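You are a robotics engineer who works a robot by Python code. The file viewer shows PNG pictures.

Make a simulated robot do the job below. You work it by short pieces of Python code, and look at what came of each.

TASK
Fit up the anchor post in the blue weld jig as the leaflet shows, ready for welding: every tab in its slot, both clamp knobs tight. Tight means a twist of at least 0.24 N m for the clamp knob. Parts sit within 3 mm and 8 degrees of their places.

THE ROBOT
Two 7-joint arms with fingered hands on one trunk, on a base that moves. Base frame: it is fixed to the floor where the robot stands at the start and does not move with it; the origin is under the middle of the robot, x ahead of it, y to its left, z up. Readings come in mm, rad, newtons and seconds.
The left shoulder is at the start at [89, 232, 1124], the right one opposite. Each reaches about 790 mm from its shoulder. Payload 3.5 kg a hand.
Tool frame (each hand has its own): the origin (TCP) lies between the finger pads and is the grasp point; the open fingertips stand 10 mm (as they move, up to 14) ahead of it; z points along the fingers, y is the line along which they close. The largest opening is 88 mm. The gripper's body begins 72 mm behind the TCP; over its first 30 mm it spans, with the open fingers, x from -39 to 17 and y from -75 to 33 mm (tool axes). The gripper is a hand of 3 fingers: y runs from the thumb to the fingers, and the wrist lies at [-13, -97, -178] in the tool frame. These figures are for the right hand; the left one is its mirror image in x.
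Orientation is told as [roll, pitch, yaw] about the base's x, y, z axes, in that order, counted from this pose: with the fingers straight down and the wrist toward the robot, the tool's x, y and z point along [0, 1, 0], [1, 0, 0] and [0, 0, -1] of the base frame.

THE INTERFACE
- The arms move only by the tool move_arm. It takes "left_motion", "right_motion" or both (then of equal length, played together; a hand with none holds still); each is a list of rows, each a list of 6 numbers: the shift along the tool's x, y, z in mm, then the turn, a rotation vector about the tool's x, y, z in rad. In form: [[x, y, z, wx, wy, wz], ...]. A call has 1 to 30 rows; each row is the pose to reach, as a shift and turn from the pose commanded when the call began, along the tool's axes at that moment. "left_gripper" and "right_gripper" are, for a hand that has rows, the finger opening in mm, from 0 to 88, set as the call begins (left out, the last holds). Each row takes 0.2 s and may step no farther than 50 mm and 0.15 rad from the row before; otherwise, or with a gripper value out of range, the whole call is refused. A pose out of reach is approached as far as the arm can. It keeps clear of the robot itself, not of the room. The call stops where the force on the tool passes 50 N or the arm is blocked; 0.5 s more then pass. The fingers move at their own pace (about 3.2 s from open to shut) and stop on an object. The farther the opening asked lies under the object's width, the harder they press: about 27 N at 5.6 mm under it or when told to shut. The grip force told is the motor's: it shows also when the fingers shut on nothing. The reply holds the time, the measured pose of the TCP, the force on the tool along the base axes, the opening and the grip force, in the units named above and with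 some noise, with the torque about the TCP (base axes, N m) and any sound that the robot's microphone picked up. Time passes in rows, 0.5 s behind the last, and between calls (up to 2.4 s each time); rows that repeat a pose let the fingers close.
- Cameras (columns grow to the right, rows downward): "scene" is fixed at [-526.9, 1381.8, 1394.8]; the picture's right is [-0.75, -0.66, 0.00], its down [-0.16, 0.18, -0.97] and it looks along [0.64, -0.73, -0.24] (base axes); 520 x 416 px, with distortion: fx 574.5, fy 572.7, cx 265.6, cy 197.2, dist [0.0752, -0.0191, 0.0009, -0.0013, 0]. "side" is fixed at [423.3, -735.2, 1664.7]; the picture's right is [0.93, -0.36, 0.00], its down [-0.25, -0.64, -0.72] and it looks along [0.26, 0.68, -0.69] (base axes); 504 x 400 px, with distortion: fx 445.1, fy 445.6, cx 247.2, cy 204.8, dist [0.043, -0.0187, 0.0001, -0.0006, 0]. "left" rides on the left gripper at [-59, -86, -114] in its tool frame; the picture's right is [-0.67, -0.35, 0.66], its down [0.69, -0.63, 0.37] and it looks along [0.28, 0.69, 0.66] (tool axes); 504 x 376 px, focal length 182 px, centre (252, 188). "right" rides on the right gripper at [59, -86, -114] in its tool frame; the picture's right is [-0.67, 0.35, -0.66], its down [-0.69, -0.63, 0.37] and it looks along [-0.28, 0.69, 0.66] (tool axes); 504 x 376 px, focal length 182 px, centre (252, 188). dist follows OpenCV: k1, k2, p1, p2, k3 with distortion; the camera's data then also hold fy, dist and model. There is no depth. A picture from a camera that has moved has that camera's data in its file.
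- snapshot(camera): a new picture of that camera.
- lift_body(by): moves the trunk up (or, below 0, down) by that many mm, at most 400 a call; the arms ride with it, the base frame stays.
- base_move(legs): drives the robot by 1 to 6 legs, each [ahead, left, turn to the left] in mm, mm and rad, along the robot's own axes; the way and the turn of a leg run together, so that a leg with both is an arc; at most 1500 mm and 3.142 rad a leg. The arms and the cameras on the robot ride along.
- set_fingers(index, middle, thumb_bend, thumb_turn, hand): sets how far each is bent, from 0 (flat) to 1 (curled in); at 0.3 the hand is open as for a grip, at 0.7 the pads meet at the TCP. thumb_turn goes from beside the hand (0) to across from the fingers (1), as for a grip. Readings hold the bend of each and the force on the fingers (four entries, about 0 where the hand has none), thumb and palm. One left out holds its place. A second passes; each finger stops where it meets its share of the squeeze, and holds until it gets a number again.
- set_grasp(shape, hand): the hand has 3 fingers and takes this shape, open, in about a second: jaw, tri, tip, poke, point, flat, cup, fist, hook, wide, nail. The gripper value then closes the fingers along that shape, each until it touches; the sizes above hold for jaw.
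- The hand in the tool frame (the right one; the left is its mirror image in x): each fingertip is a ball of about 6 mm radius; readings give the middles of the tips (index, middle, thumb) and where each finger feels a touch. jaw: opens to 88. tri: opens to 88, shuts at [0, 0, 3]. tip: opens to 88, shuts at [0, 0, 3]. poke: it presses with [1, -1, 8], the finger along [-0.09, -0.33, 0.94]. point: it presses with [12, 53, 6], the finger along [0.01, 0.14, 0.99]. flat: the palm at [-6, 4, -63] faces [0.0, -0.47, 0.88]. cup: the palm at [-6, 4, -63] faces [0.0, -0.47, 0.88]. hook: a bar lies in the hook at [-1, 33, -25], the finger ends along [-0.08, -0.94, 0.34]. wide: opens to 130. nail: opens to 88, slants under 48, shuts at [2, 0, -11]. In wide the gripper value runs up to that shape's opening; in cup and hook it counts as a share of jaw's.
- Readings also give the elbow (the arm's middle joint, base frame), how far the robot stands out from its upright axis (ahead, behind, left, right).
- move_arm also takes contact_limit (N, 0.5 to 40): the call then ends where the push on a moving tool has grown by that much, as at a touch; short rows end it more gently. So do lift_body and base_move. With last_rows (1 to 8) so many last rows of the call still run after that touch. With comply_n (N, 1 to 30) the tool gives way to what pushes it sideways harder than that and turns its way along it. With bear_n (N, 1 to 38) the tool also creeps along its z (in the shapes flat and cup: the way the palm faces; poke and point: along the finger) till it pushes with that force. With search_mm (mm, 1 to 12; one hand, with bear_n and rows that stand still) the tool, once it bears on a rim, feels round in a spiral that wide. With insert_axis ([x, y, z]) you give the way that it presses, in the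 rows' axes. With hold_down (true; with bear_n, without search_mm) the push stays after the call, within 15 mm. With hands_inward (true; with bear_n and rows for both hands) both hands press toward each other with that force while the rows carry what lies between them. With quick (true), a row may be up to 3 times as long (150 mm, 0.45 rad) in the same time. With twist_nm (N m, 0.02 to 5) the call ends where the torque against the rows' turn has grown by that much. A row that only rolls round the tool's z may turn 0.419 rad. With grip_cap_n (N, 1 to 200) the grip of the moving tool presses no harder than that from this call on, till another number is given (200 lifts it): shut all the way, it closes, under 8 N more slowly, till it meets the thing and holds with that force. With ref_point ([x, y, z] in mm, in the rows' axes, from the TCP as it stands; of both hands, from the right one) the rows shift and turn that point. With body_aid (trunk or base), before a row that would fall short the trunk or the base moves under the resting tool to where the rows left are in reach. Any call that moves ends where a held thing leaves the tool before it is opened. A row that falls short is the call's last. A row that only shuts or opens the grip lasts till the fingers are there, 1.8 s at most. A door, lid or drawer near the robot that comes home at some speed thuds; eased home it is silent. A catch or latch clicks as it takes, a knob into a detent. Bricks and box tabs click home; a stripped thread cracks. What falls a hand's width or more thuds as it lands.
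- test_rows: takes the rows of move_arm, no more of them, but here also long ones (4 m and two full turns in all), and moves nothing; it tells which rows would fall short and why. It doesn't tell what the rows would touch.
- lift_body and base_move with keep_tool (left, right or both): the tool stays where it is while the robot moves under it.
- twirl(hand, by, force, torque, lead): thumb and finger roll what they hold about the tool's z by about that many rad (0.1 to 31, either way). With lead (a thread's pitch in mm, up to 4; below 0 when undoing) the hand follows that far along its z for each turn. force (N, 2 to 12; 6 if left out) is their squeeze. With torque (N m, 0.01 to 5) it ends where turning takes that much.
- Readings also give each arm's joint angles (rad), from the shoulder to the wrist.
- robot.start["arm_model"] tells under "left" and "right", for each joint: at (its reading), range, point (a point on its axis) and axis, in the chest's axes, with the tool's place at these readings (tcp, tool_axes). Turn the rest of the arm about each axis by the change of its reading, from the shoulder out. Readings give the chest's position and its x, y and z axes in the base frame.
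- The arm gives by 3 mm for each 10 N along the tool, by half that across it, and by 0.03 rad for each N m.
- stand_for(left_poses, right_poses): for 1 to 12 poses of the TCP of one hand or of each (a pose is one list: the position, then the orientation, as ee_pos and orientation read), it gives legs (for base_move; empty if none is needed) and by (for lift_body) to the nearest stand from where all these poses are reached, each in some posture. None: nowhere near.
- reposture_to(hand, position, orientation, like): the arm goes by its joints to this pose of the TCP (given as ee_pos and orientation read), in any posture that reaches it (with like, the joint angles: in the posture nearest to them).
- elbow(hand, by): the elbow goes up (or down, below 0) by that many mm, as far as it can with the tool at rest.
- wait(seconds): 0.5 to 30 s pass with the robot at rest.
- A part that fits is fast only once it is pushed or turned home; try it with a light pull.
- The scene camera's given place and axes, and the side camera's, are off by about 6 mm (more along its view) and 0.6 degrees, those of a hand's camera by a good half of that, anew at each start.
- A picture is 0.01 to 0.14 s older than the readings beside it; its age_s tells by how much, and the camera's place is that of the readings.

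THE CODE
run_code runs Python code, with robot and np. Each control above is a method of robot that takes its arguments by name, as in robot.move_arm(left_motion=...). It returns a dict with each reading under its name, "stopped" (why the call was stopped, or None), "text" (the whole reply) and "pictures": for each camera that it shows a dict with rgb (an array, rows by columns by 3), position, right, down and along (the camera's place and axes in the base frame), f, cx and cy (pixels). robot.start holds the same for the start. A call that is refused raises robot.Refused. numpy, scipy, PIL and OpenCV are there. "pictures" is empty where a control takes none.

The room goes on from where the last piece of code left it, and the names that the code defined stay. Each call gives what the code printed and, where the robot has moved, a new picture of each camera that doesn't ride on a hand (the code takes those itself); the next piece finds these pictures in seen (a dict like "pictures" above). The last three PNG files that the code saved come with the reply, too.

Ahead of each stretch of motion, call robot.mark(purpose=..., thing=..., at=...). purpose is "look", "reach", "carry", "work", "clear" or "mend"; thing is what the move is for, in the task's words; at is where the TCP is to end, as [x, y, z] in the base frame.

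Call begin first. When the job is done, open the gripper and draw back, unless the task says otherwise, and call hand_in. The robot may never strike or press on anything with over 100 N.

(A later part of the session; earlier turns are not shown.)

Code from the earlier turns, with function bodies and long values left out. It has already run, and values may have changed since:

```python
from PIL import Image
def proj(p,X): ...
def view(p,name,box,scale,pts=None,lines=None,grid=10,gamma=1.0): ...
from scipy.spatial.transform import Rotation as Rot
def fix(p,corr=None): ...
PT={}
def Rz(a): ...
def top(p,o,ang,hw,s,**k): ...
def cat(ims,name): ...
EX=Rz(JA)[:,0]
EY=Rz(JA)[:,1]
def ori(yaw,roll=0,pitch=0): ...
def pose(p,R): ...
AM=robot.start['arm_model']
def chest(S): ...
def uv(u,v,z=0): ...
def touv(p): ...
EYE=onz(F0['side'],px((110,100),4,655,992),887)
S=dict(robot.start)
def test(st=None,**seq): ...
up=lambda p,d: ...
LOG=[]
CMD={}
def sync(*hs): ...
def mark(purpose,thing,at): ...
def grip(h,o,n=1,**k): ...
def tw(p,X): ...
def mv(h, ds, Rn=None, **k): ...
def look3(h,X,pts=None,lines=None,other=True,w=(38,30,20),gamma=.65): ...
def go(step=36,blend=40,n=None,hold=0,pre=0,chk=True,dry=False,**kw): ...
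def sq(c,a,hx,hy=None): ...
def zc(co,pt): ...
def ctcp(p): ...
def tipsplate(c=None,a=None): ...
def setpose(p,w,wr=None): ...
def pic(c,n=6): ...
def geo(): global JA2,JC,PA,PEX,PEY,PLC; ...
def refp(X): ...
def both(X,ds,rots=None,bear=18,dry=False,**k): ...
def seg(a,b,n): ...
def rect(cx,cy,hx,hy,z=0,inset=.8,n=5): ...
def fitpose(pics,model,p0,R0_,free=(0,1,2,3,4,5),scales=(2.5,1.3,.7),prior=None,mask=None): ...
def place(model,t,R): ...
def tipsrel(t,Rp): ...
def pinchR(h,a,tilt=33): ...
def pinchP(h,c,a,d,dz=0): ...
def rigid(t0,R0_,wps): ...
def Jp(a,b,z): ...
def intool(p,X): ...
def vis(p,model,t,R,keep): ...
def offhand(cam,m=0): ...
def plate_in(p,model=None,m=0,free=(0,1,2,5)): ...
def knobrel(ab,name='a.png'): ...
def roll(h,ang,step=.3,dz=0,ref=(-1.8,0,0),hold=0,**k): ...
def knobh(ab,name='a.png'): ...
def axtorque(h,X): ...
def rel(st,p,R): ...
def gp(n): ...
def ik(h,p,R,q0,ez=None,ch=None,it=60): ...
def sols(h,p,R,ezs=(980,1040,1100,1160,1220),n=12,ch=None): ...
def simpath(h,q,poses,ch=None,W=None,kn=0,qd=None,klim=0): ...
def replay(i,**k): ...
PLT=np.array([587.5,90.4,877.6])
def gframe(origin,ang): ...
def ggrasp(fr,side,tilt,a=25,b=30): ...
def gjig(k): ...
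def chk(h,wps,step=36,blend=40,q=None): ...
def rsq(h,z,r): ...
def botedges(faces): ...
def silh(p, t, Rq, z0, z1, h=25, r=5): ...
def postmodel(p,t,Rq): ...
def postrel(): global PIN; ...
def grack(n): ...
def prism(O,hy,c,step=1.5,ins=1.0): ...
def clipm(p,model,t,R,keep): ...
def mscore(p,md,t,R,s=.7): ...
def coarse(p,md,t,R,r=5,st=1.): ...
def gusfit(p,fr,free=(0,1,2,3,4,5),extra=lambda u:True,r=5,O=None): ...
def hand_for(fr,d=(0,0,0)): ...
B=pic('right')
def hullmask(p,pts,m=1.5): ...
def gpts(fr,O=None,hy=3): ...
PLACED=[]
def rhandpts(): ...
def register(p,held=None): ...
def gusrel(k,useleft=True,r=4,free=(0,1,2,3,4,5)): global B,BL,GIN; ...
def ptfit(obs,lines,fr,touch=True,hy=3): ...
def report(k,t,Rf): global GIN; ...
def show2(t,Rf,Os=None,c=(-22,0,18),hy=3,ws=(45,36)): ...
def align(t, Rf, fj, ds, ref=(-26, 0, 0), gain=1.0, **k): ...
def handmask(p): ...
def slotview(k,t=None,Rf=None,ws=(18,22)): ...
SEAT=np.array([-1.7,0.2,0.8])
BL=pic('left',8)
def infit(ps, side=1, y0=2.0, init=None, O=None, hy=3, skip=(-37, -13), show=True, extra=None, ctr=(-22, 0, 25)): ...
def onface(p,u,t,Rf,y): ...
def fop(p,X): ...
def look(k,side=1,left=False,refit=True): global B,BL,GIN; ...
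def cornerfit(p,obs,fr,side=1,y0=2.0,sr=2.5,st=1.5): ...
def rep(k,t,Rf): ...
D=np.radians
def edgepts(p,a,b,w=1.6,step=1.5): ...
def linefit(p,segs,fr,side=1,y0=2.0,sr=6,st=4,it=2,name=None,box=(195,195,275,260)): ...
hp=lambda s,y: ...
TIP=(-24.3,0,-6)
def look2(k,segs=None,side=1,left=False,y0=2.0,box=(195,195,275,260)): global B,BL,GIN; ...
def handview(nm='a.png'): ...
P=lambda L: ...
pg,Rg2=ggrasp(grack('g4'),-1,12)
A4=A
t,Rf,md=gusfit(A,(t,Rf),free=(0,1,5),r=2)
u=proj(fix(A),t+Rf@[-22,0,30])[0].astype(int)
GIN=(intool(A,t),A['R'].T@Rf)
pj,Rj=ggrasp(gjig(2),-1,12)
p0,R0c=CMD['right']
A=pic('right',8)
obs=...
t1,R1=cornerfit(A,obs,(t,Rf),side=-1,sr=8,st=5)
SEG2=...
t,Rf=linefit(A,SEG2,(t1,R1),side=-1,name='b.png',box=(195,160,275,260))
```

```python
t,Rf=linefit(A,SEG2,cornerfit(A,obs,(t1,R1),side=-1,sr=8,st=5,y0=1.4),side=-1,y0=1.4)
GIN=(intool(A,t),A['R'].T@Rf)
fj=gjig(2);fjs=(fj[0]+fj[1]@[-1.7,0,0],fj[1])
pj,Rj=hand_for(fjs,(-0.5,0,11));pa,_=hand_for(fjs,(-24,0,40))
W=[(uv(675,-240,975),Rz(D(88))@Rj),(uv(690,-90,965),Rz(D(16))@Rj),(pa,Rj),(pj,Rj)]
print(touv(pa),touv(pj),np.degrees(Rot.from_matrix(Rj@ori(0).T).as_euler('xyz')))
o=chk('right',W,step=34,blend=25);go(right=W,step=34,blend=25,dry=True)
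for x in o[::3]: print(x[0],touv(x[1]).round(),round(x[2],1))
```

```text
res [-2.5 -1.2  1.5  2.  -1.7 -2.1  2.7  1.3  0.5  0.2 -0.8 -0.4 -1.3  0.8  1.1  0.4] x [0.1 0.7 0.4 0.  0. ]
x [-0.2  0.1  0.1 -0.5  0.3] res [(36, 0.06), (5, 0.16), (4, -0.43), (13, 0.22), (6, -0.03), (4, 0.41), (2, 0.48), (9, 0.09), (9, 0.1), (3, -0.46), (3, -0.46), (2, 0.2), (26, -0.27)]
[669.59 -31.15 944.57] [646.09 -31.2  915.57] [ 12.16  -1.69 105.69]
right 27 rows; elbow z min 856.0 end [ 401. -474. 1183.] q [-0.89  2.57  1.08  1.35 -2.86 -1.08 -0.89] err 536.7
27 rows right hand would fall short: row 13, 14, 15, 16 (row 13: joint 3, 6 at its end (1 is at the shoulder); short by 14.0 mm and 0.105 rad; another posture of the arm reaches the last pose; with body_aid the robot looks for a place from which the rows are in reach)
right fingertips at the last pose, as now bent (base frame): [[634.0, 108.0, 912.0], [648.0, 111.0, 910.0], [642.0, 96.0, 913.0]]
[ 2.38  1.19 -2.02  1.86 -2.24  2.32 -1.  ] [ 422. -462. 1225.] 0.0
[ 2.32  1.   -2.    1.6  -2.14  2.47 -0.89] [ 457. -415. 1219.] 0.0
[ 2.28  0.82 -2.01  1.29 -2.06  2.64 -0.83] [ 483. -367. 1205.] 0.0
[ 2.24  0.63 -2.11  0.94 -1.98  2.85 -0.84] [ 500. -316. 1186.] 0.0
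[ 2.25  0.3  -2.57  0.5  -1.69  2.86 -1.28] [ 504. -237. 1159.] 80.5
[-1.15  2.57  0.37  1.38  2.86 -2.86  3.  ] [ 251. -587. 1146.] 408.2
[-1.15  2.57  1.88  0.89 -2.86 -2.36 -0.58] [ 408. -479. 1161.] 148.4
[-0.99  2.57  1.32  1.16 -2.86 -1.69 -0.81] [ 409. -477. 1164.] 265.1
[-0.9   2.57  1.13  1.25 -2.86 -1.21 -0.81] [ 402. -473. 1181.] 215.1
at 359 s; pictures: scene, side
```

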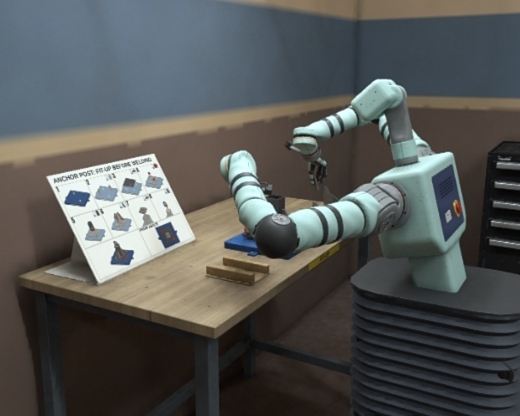

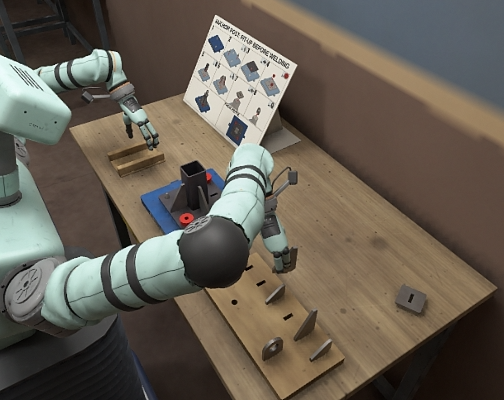

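```python
W=[(uv(612,-275,975),Rz(D(88))@Rj),(uv(645,-175,972),Rz(D(30))@Rj),(uv(675,-80,958),Rz(D(2))@Rj),(pa,Rj),(pj,Rj)]
o=chk('right',W,step=34,blend=25);go(right=W,step=34,blend=25,dry=True)
for x in o[::3]: print(x[0],touv(x[1]).round(),round(x[2],1))
```

```text
right 28 rows; elbow z min 992.0 end [ 517. -331.  992.] q [ 1.52  0.47 -0.71  1.27 -2.01  1.83  2.03] err 0.0
28 rows every row is in reach
right fingertips at the last pose, as now bent (base frame): [[634.0, 108.0, 912.0], [648.0, 111.0, 910.0], [642.0, 96.0, 913.0]]
[ 2.38  1.2  -2.02  1.87 -2.24  2.32 -1.  ] [ 420. -464. 1225.] 0.0
[ 2.34  1.07 -1.99  1.7  -2.15  2.48 -0.85] [ 446. -433. 1221.] 0.0
[ 2.28  0.97 -1.95  1.52 -2.06  2.62 -0.69] [ 465. -410. 1210.] 0.0
[ 2.2   0.92 -1.86  1.37 -1.98  2.73 -0.47] [ 479. -399. 1191.] 0.0
[ 2.07  0.88 -1.67  1.23 -1.92  2.76 -0.13] [ 493. -395. 1161.] 0.0
[ 1.91  0.83 -1.38  1.13 -1.87  2.66  0.34] [ 505. -393. 1122.] 0.0
[ 1.76  0.78 -1.07  1.11 -1.84  2.46  0.88] [ 510. -392. 1085.] 0.0
[ 1.67  0.68 -0.84  1.12 -1.86  2.2   1.4 ] [ 517. -374. 1053.] 0.0
[ 1.62  0.53 -0.72  1.12 -1.96  1.95  1.85] [ 522. -338. 1028.] 0.0
[ 1.52  0.47 -0.71  1.27 -2.01  1.83  2.03] [ 517. -331.  992.] 0.0
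at 359 s; pictures: scene, side
```

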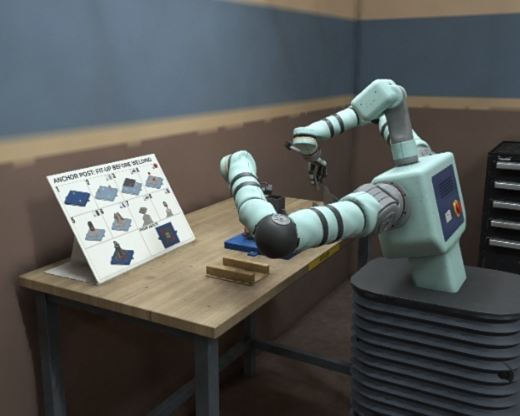

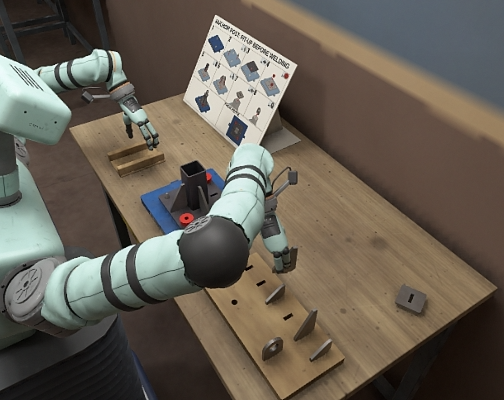

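```python
W[-1]=hand_for(fjs,(-2,0,12))
go(right=W,step=34,blend=25)
t,Rf=look2(2,SEG2,side=-1,left=True,y0=1.4,box=(180,160,300,258))
```

```text
t 365.7 stopped: None {'right_touch': [[4.0, 1.4, 3.3], [-10.2, 1.6, 3.1], [-1.5, -3.1, 2.0]], "right joints allow a turn about the tool's z of": [0.524, -0.698]}
  right [643.1 103.9 916.3] [ 12.26  -1.72 105.71] F [-0.3, 0.5, -1.7] T [0.02, -0.03, 0.0] open 0.4 g 18.3
    tips [[3.7, 5.8, 3.3], [-9.9, 6.2, 3.7], [-0.9, -7.2, 1.8]] ff [11.2, 6.1, 0.1, 0.0, 17.4, 0.0] q [1.798, 0.651, -1.262, 1.253, -1.347, 1.412, 2.051]
   err right [ 2.99  0.89 -0.27] [-0.    0.11  0.02]
reg right [ 0.64 -0.52 -0.01]
reg left [-0.1   1.38 -0.54]
tab tip rel. slot (to post, side, up) [-5.   -1.21  5.98] turn [-0.02 -0.11  0.02]
x [ 0.3  0.6  0.6 -0.6  2.4] res [(38, -0.14), (5, 0.15), (4, -0.94), (10, -0.02), (6, 0.01), (4, 0.6), None, (9, -0.14), (9, 0.03), (2, -0.24), (3, 0.08), (6, 0.22), (25, 0.09)]
tab tip rel. slot (to post, side, up) [-4.99 -0.84  5.37] turn [ 0.54 -0.74  2.43]
at 366 s; pictures: scene, side, a.png, b.png
```

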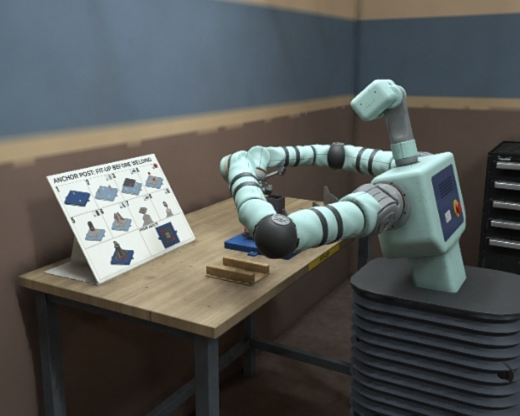

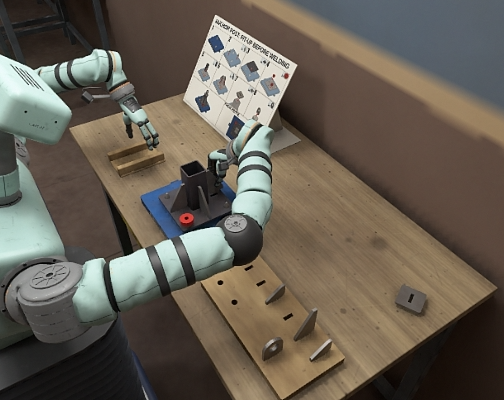

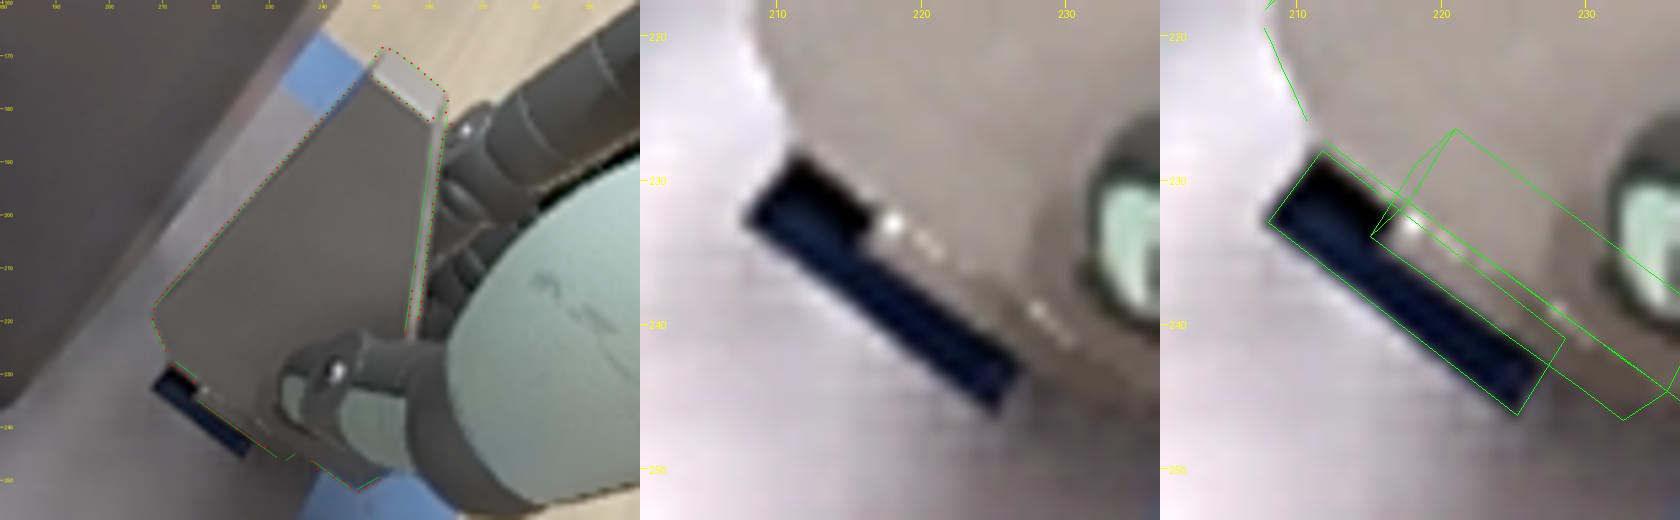

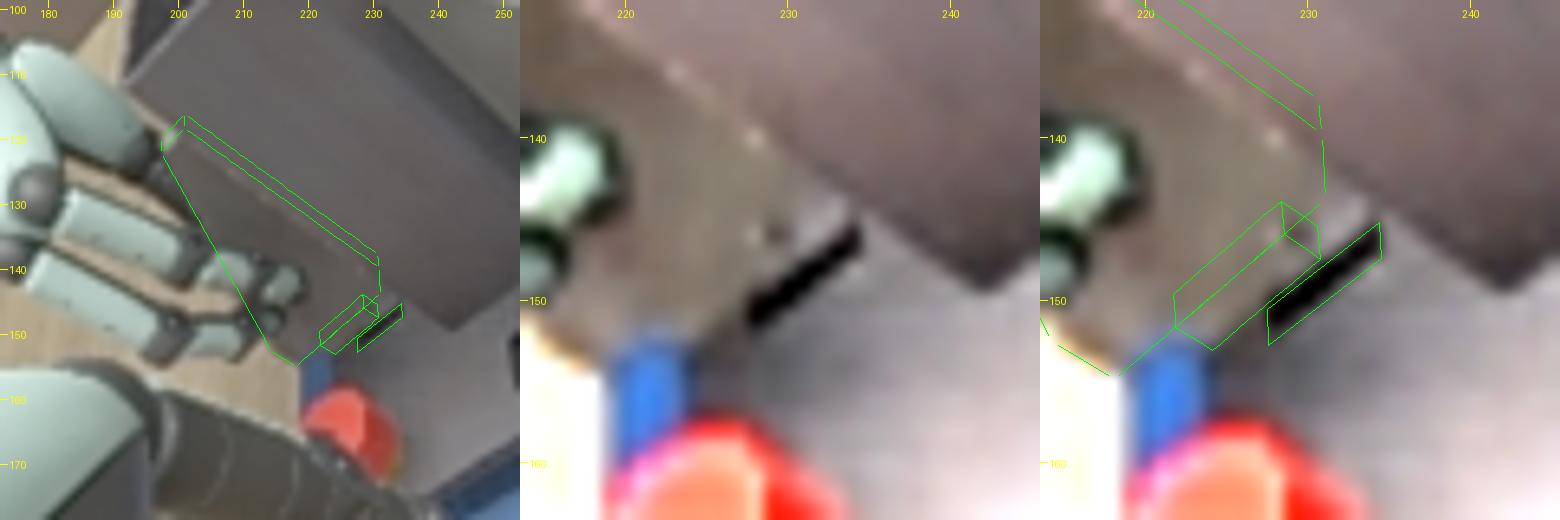

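```python
GIN=(intool(B,t),B['R'].T@Rf)
align(t,Rf,gjig(2),[(-1.3,0,6+h) for h in (4,2,0.5,-1,-2.5,-4)],ref=TIP,gain=.75,contact_limit=3)
t,Rf=look2(2,SEG2,side=-1,left=True,y0=1.4,box=(180,160,300,258))
```

```text
t 367.5 stopped: stopped in row 6 (right hand): the force on the tool changed by as much as was asked; the commanded pose now lies on the row's line, as far along as the tool got {'right_touch': [[4.1, 3.2, 3.1], [-10.1, 2.9, 3.0], [-1.1, -2.6, 1.8]], "right joints allow a turn about the tool's z of": [0.524, -0.873], 'stopped in row 6 (right hand)': "the force on the tool changed by as much as was asked; the commanded pose now lies on the row's line, as far along as the tool got"}
  right [636.9 100.6 908.6] [ 11.57  -2.01 103.93] F [-0.4, 0.5, -1.2] T [0.02, 0.0, -0.01] open 0.4 g 17.5
    tips [[3.7, 5.8, 3.3], [-9.9, 6.2, 3.7], [-0.9, -7.2, 1.8]] ff [11.3, 6.3, 0.0, 0.0, 17.2, 0.1] q [1.773, 0.686, -1.255, 1.339, -1.363, 1.34, 2.135]
reg right [ 0.64 -0.35 -1.06]
reg left [-0.09  1.59 -0.52]
tab tip rel. slot (to post, side, up) [ 1.91  0.21 -1.18] turn [ 0.22 -0.07  0.63]
x [ 0.5  0.4 -0.5 -0.2  1.2] res [(38, -0.07), (1, 0.56), None, (12, 0.19), (4, -0.15), (4, 0.91), (2, 0.84), (9, -0.04), (9, -0.12), (3, -1.14), (2, -0.02), (17, 1.08), (26, -0.59)]
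tab tip rel. slot (to post, side, up) [ 1.49 -0.08 -1.56] turn [-0.27 -0.25  1.83]
at 368 s; pictures: scene, side, a.png, b.png
```

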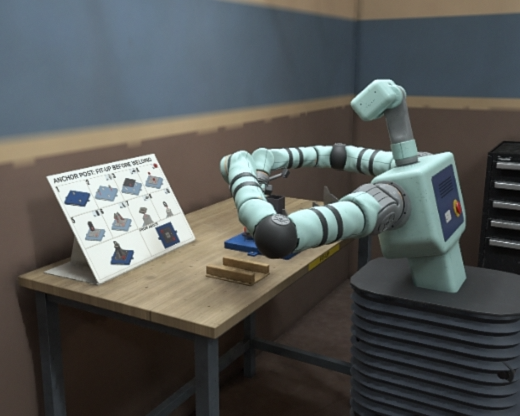

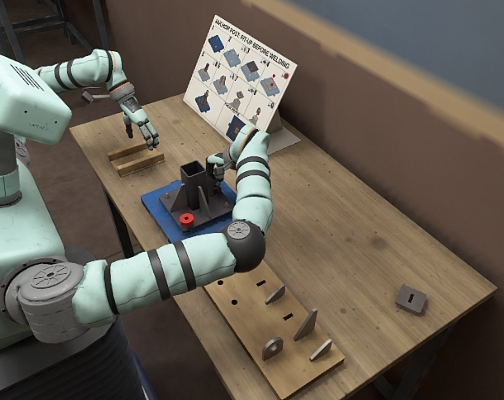

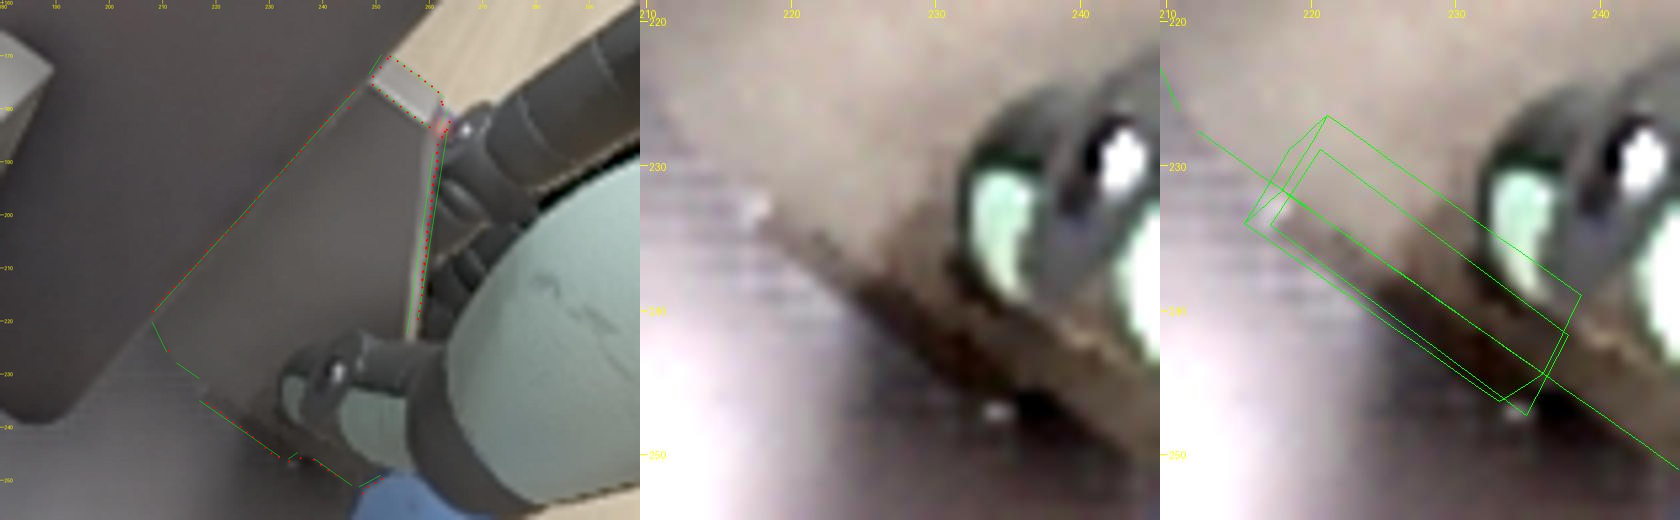

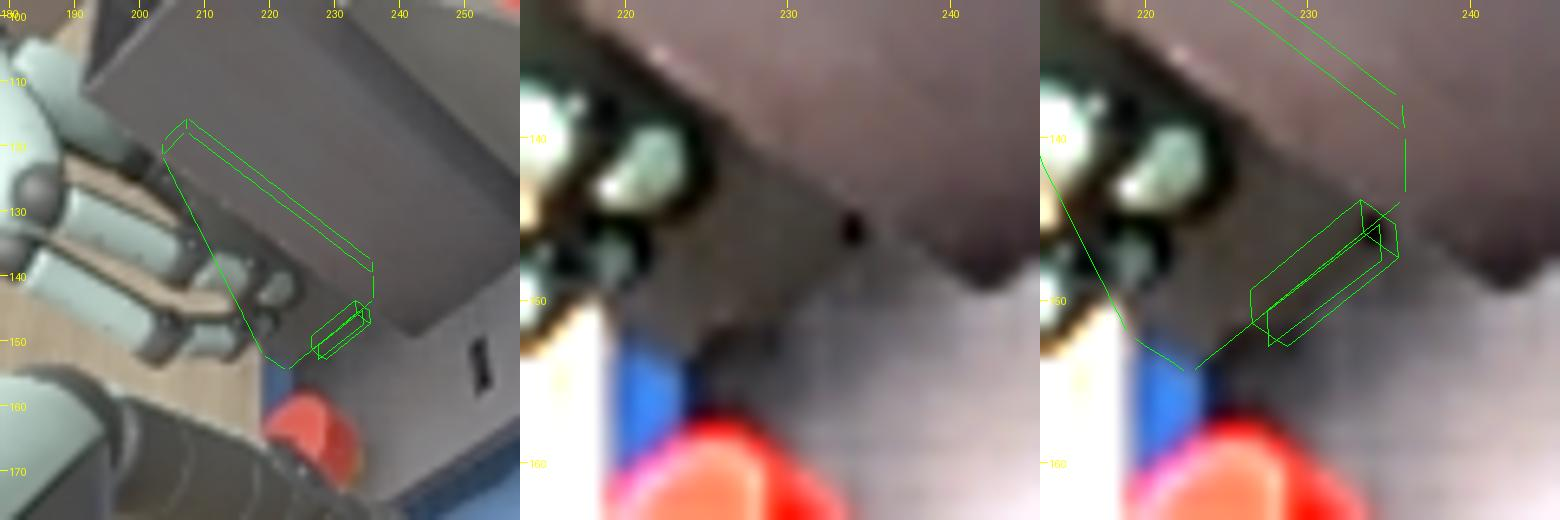

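```python
mark('work','gusset',S['right_ee_pos']+[0,0,-4.5])
d=gjig(2)[1]@[-0.4,0,0]
mv('right',[d+[0,0,-z] for z in (1.5,3,4.5,6,7.5,9)],contact_limit=11)
t,Rf=look2(2,SEG2[:3]+SEG2[4:6]+SEG2[7:],side=-1,left=True,y0=1.4,box=(180,160,300,258))
```

```text
t 368.9 stopped: None {'right_touch': [[4.7, 2.0, 2.8], [-9.6, 2.1, 2.4], [-1.2, -3.6, 2.0]], "right joints allow a turn about the tool's z of": [0.524, -0.873]}
  right [637.2 101.7 904.5] [ 11.52  -2.06 103.93] F [0.3, -2.7, 9.0] T [-0.03, 0.0, 0.01] open 0.5 g 17.6
    tips [[3.7, 4.8, 3.5], [-9.9, 6.2, 3.7], [-0.9, -7.2, 1.8]] ff [11.9, 6.5, 0.0, 0.1, 19.9, 0.0] q [1.763, 0.675, -1.258, 1.326, -1.365, 1.335, 2.126]
reg right [ 0.75 -0.69 -0.3 ]
reg left [-0.15  1.47 -0.47]
tab tip rel. slot (to post, side, up) [ 1.12 -0.29 -6.57] turn [ 0.16 -0.02  0.63]
x [-0.2 -1.   0.1  0.1  0.5] res [(39, -0.11), (3, 0.21), (3, -0.87), (3, 0.06), (3, 1.1), (9, -0.09), (8, 0.01), (2, -1.13), (3, 0.26), (7, 0.4), (26, 0.04)]
tab tip rel. slot (to post, side, up) [ 1.25 -0.25 -5.61] turn [0.22 0.05 1.1 ]
at 369 s; pictures: scene, side, a.png, b.png
```

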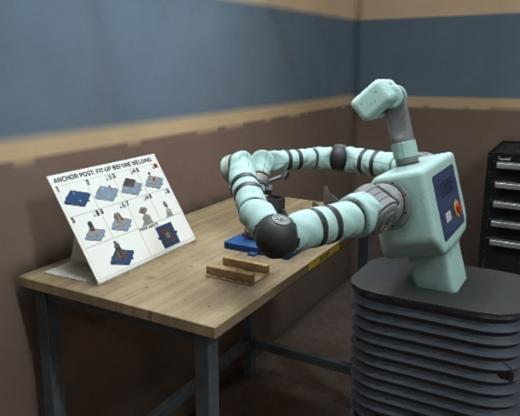

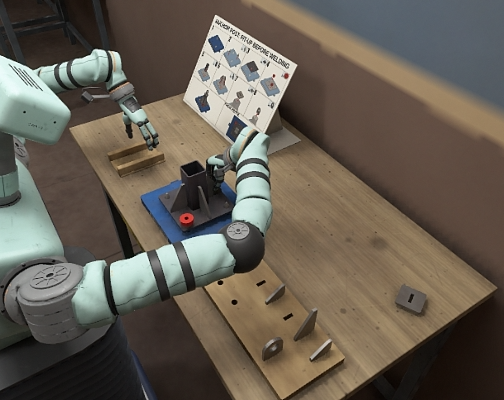

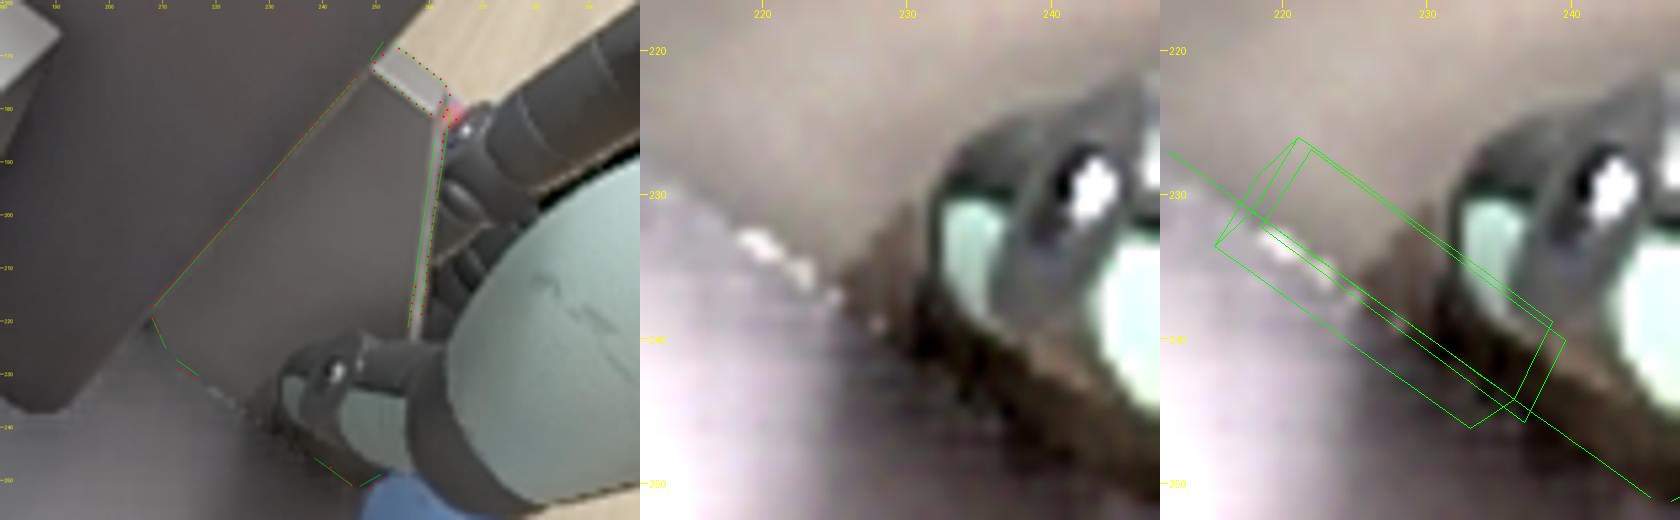

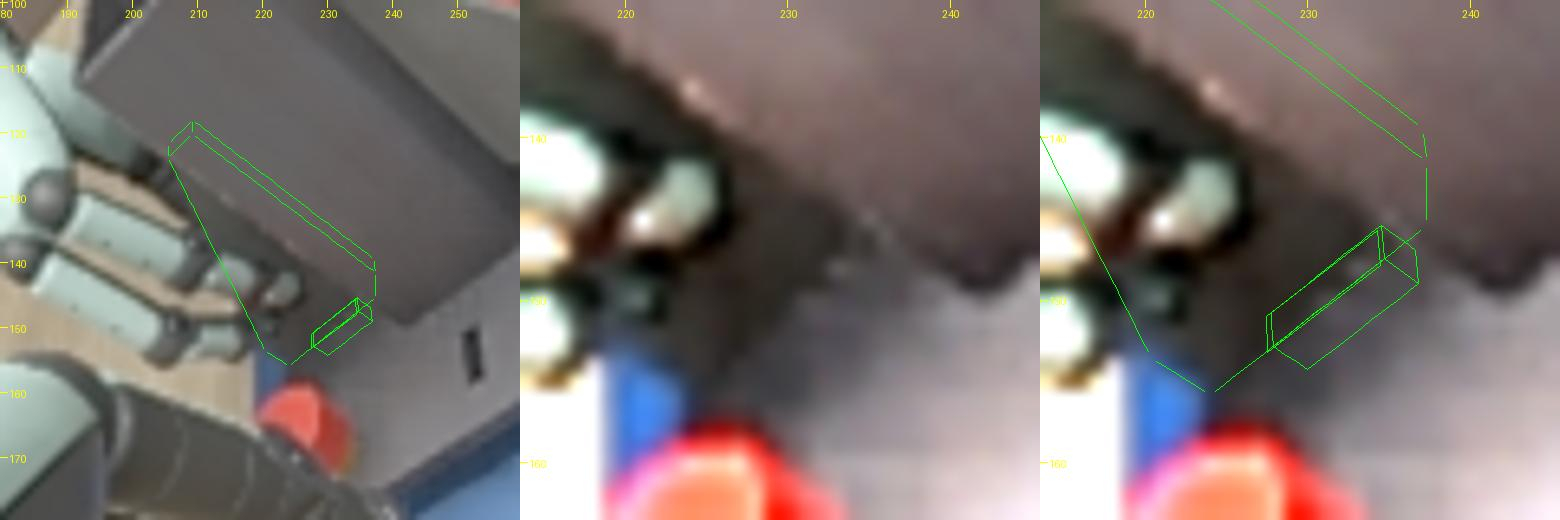

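```python
PLACED.append((gjig(2)[0]+gjig(2)[1]@SEAT,gjig(2)[1]))
print(S['chest position'],S['chest axes'],touv(np.array(S['right_elbow'])),touv(np.array(S['left_elbow'])),touv(BL['position']),[ (k,S[k]) for k in S if 'base' in k or 'stand' in k])
```

```text
[172.2, -32.9, 1052.6] [[0.9434, 0.1992, -0.265], [-0.2068, 0.9784, -0.0008], [0.2591, 0.0556, 0.9643]] [ 520.74 -363.49 1069.9 ] [ 315.19  456.93 1037.2 ] [ 459.61  243.15 1069.23] [('stands out', [635.0, 240.0, 595.0, 358.0])]
at 369 s; pictures: none, as the robot has not moved
```

```python
SD=pic('side',12)
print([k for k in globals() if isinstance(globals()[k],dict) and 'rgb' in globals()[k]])
c=np.array(PT['cap'],float);print(c)
ims=[top(fix(p),c,D(36),50,6,gamma=.8) for p in (SD,A4,A)];cat(ims,'a.png')
ims=[]
for p in (SD,A4,A):
    u=proj(fix(p),c)[0].astype(int);w=22 if p is SD else 45
    view(fix(p),'/tmp/1.jpg',(u[0]-w,u[1]-w,u[0]+w,u[1]+w),300/w,gamma=.7);ims.append(Image.open('/tmp/1.jpg').copy())
cat(ims,'b.png')
ims=[]
for p in (SD,A,BL):
    u=proj(fix(p),EYE)[0].astype(int);w=22;print(u)
    view(fix(p),'/tmp/1.jpg',(u[0]-w,u[1]-w,u[0]+w,u[1]+w),300/w,gamma=.7,pts=[EYE]);ims.append(Image.open('/tmp/1.jpg').copy())
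cat(ims,'c.png')
```

```text
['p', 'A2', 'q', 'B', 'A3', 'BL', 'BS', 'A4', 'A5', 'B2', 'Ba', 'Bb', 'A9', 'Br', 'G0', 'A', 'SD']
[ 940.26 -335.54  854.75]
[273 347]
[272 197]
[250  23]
at 369 s; pictures: a.png, b.png, c.png
```

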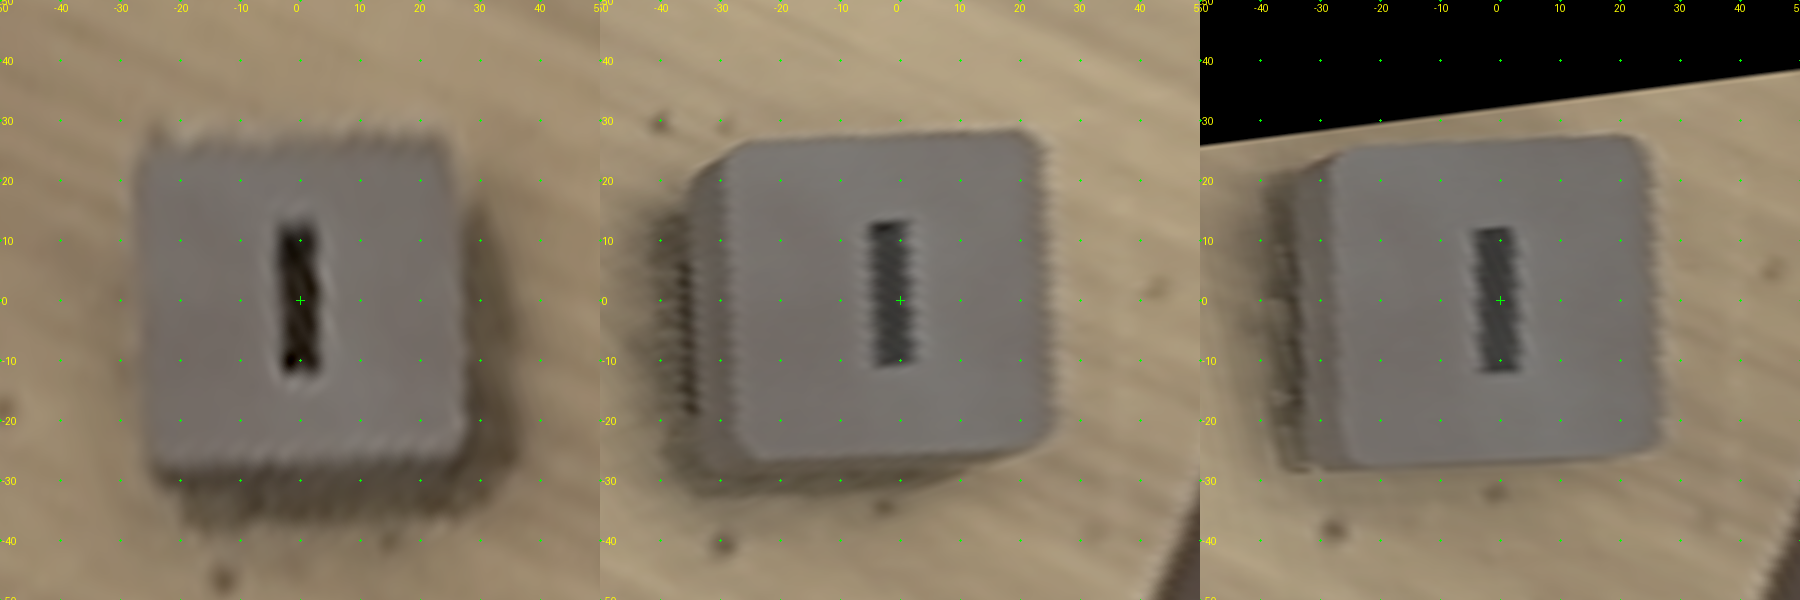

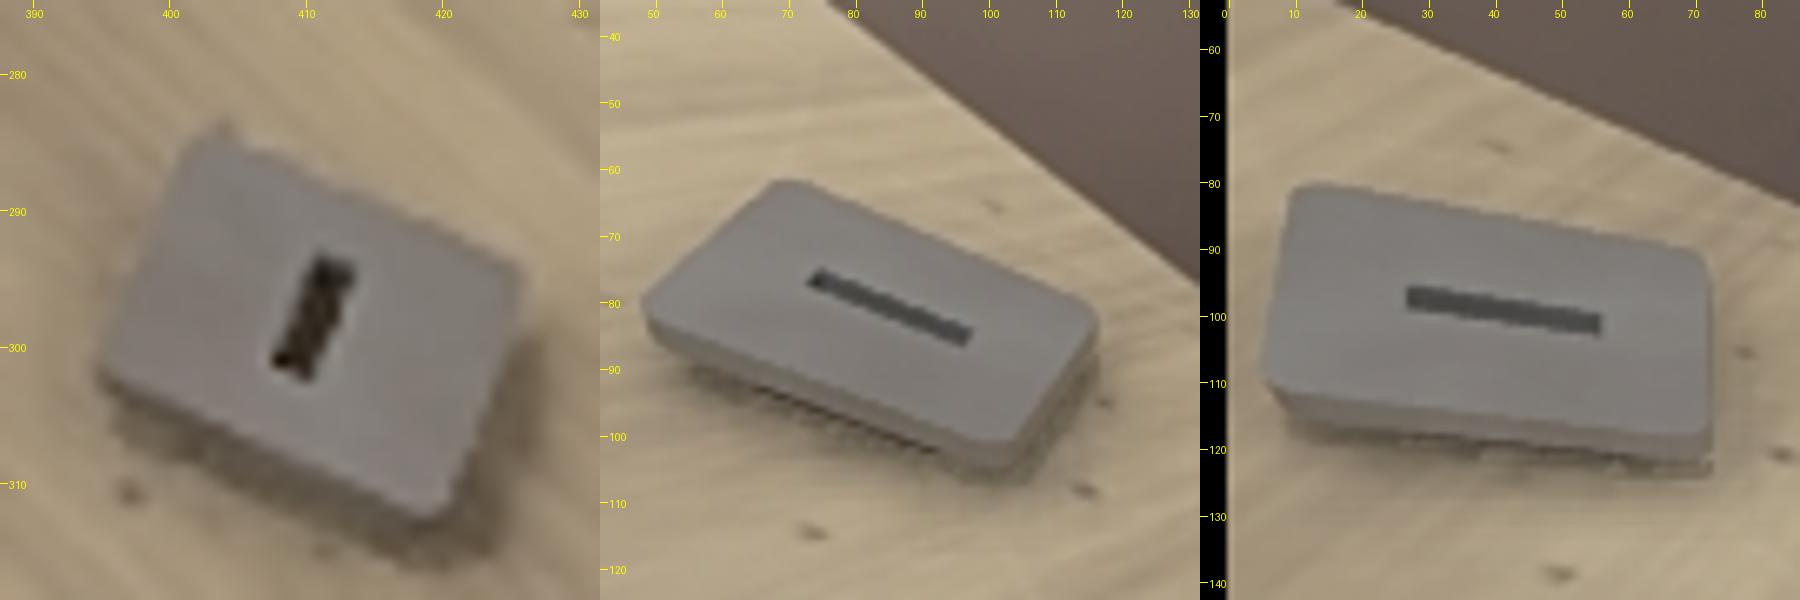

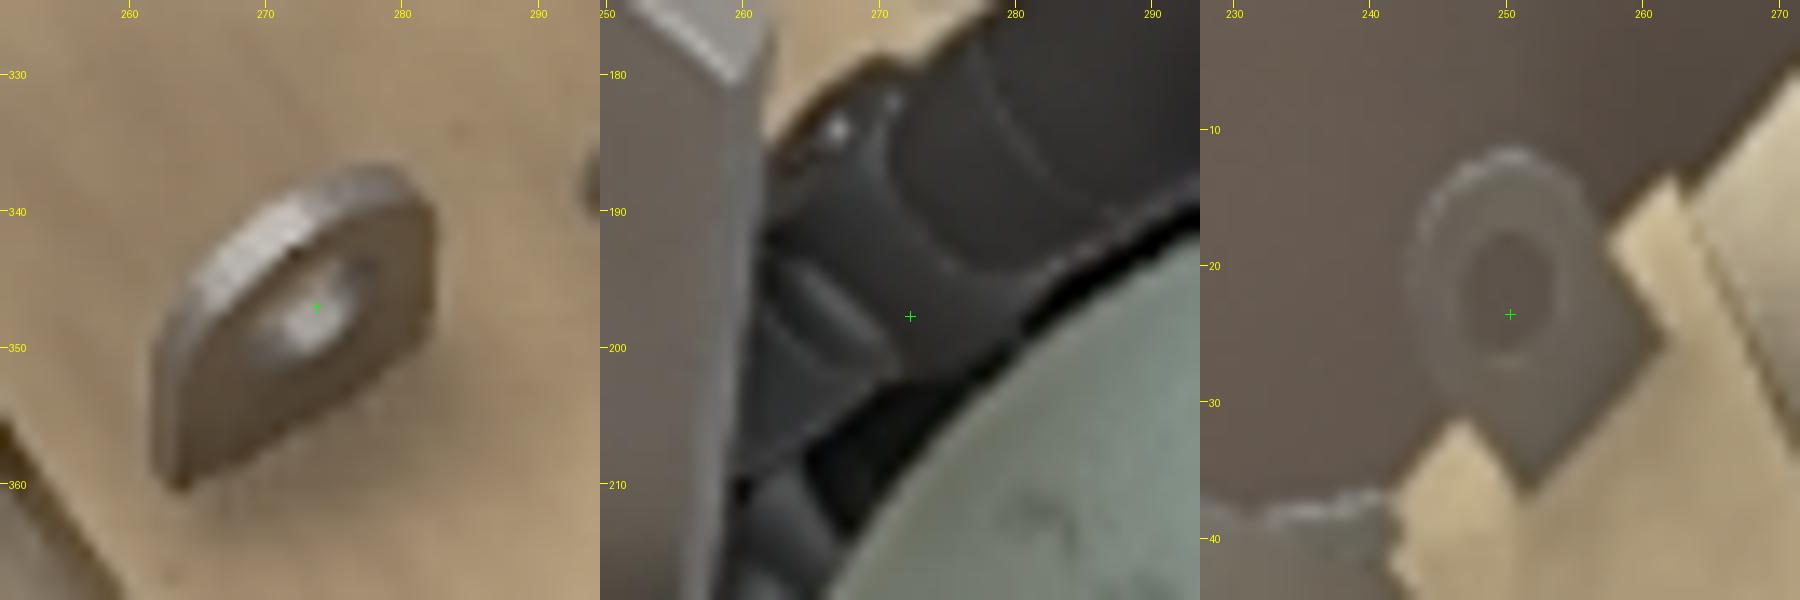

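```python
print([(round(l['t']),l['chest position'][2],round(np.degrees(np.arcsin(-l['chest axes'][0][2])),1)) for l in LOG[::8]])
cp,cR=chest(S);bx,by,bh=S['robot x, y, heading']
crel=Rz(-bh)@(cp-[bx,by,0]);cRrel=Rz(-bh)@cR
def chat(u,v,hd,dz=0): return uv(u,v,0)+Rz(D(hd))@crel+[0,0,dz],Rz(D(hd))@cRrel
CAP=np.array([939.8,-334.8,854.3]);CA=38.2;PTOP=up(PLT,110)
def feas(p,R,ch):
    out=[]
    for q,e in sols('right',p,R,ezs=(960,1000,1040,1080,1120,1160,1200,1240),n=6,ch=ch):
        lo,hi=np.array(AM['right']['range']).T
        if q[5]>0: out.append((int(round(e[2])),round(float(np.minimum(q-lo,hi-q).min()),2)))
    return max(out,key=lambda x:x[1]) if out else None
pL,RL=ggrasp(gjig(-1),-1,10)
T={'g5':ggrasp(grack('g5'),-1,10),'L':(pL,RL),'La':(up(pL,45)+25*EY,RL),'cap-52':(up(CAP,-1),ori(CA-90)),'cap38':(up(CAP,-1),ori(CA)),'top12':(up(PTOP,5),ori(12)),'top-78':(up(PTOP,5),ori(-78)),'eye':(EYE,ori(-78)),'eye12':(up(PTOP,40),ori(12))}
for st in [(111,-65,12),(160,-65,12),(195,-65,12),(195,-130,12),(195,-100,22),(195,-130,25)]:
    ch=chat(*st);print(st,{k:feas(*v,ch) for k,v in T.items()})
```

```text
[(2, 1106.6, np.float64(11.1)), (17, 1106.6, np.float64(11.1)), (38, 1107.3, np.float64(11.1)), (50, 1106.6, np.float64(11.1)), (72, 979.3, np.float64(21.7)), (89, 979.4, np.float64(21.8)), (188, 977.7, np.float64(21.9)), (205, 1052.2, np.float64(15.5)), (276, 1051.2, np.float64(15.4)), (300, 1052.4, np.float64(15.4)), (318, 1052.7, np.float64(15.4)), (331, 1052.1, np.float64(15.4)), (348, 1051.7, np.float64(15.5))]
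(111, -65, 12) {'g5': (1160, 0.29), 'L': None, 'La': None, 'cap-52': (1040, 0.06), 'cap38': None, 'top12': (1240, 0.58), 'top-78': (1240, 0.42), 'eye': (1160, 0.24), 'eye12': (1240, 0.59)}
(160, -65, 12) {'g5': (1160, 0.21), 'L': (1120, 0.58), 'La': (1160, 0.45), 'cap-52': (1120, 0.56), 'cap38': (1040, 0.73), 'top12': (1240, 0.45), 'top-78': (1240, 0.41), 'eye': (1160, 0.18), 'eye12': (1240, 0.5)}
(195, -65, 12) {'g5': (1200, 0.17), 'L': (1120, 0.64), 'La': (1160, 0.56), 'cap-52': (1120, 0.56), 'cap38': (1000, 0.77), 'top12': (1200, 0.36), 'top-78': (1240, 0.38), 'eye': (1120, 0.02), 'eye12': (1240, 0.41)}
(195, -130, 12) {'g5': (1200, 0.05), 'L': (1120, 0.35), 'La': None, 'cap-52': (1120, 0.48), 'cap38': (1000, 0.5), 'top12': (1240, 0.55), 'top-78': (1240, 0.35), 'eye': None, 'eye12': (1240, 0.56)}
(195, -100, 22) {'g5': None, 'L': (1120, 0.8), 'La': (1160, 0.73), 'cap-52': (1120, 0.42), 'cap38': (1120, 0.67), 'top12': (1200, 0.32), 'top-78': (1240, 0.38), 'eye': None, 'eye12': (1240, 0.37)}
(195, -130, 25) {'g5': None, 'L': (1120, 0.78), 'La': (1160, 0.7), 'cap-52': (1120, 0.38), 'cap38': (960, 0.59), 'top12': (1200, 0.37), 'top-78': (1240, 0.39), 'eye': None, 'eye12': (1240, 0.42)}
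at 369 s; pictures: none, as the robot has not moved
```

```python
for u in (160,175,190):
  for k in ('L','La','cap-52','cap38','eye','top12','top-78'):
    p,R=T[k];p2=p-(u-111)*EX
    print(u,k,test(right=[(p2,R)]).split('\n')[0][:230],'|',robot.stand_for(right_poses=[pose(p2,R)]).get('legs'),robot.stand_for(right_poses=[pose(p2,R)]).get('by'))
```

```text
160 L every row is in reach | [[75.0, 75.0, 0.0]] 0.0
160 La every row is in reach | [[75.0, 75.0, 0.0]] 0.0
160 cap-52 right hand would fall short: row 1 (row 1: joint 5, 7 at its end (1 is at the shoulder); short by 241.0 mm and 1.292 rad; another posture of the arm reaches the last pose; with body_aid the robot looks for a place from which the r | [[75.0, 0.0, 0.0]] 0.0
160 cap38 every row is in reach | [[75.0, -75.0, 0.0]] 0.0
160 eye every row is in reach | [] 0.0
160 top12 right hand would fall short: row 1 (row 1: joint 1, 3, 7 at its end (1 is at the shoulder); short by 52.0 mm and 0.628 rad; another posture of the arm reaches the last pose; with body_aid the robot looks for a place from which the | [] 0.0
160 top-78 every row is in reach | [[75.0, 0.0, 0.0]] 0.0
175 L every row is in reach | [[75.0, 75.0, 0.0]] 0.0
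175 La every row is in reach | [[75.0, 75.0, 0.0]] 0.0
175 cap-52 right hand would fall short: row 1 (row 1: joint 5, 7 at its end (1 is at the shoulder); short by 241.0 mm and 1.292 rad; another posture of the arm reaches the last pose; with body_aid the robot looks for a place from which the r | [[75.0, 0.0, 0.0]] 0.0
175 cap38 every row is in reach | [[75.0, -75.0, 0.0]] 0.0
175 eye every row is in reach | [] 0.0
175 top12 right hand would fall short: row 1 (row 1: joint 1, 3, 7 at its end (1 is at the shoulder); short by 58.0 mm and 0.646 rad; another posture of the arm reaches the last pose; with body_aid the robot looks for a place from which the | [] 0.0
175 top-78 every row is in reach | [[75.0, 0.0, 0.0]] 0.0
190 L every row is in reach | [[0.0, 0.0, 0.262]] 0.0
190 La every row is in reach | [[75.0, 75.0, 0.0]] 0.0
190 cap-52 right hand would fall short: row 1 (row 1: joint 5, 7 at its end (1 is at the shoulder); short by 240.0 mm and 1.309 rad; another posture of the arm reaches the last pose; with body_aid the robot looks for a place from which the r | [] -100.0
190 cap38 every row is in reach | [[75.0, -75.0, 0.0]] 0.0
190 eye right hand would fall short: row 1 (row 1: joint 3, 4 at its end (1 is at the shoulder); short by 4.0 mm and 0.017 rad; another posture of the arm reaches the last pose; with body_aid the robot looks for a place from which the row | [] 0.0
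190 top12 right hand would fall short: row 1 (row 1: joint 1 at its end (1 is at the shoulder); short by 66.0 mm and 0.681 rad; another posture of the arm reaches the last pose; with body_aid the robot looks for a place from which the rows  | [] 0.0
190 top-78 every row is in reach | [] 0.0
at 369 s; pictures: scene, side
```

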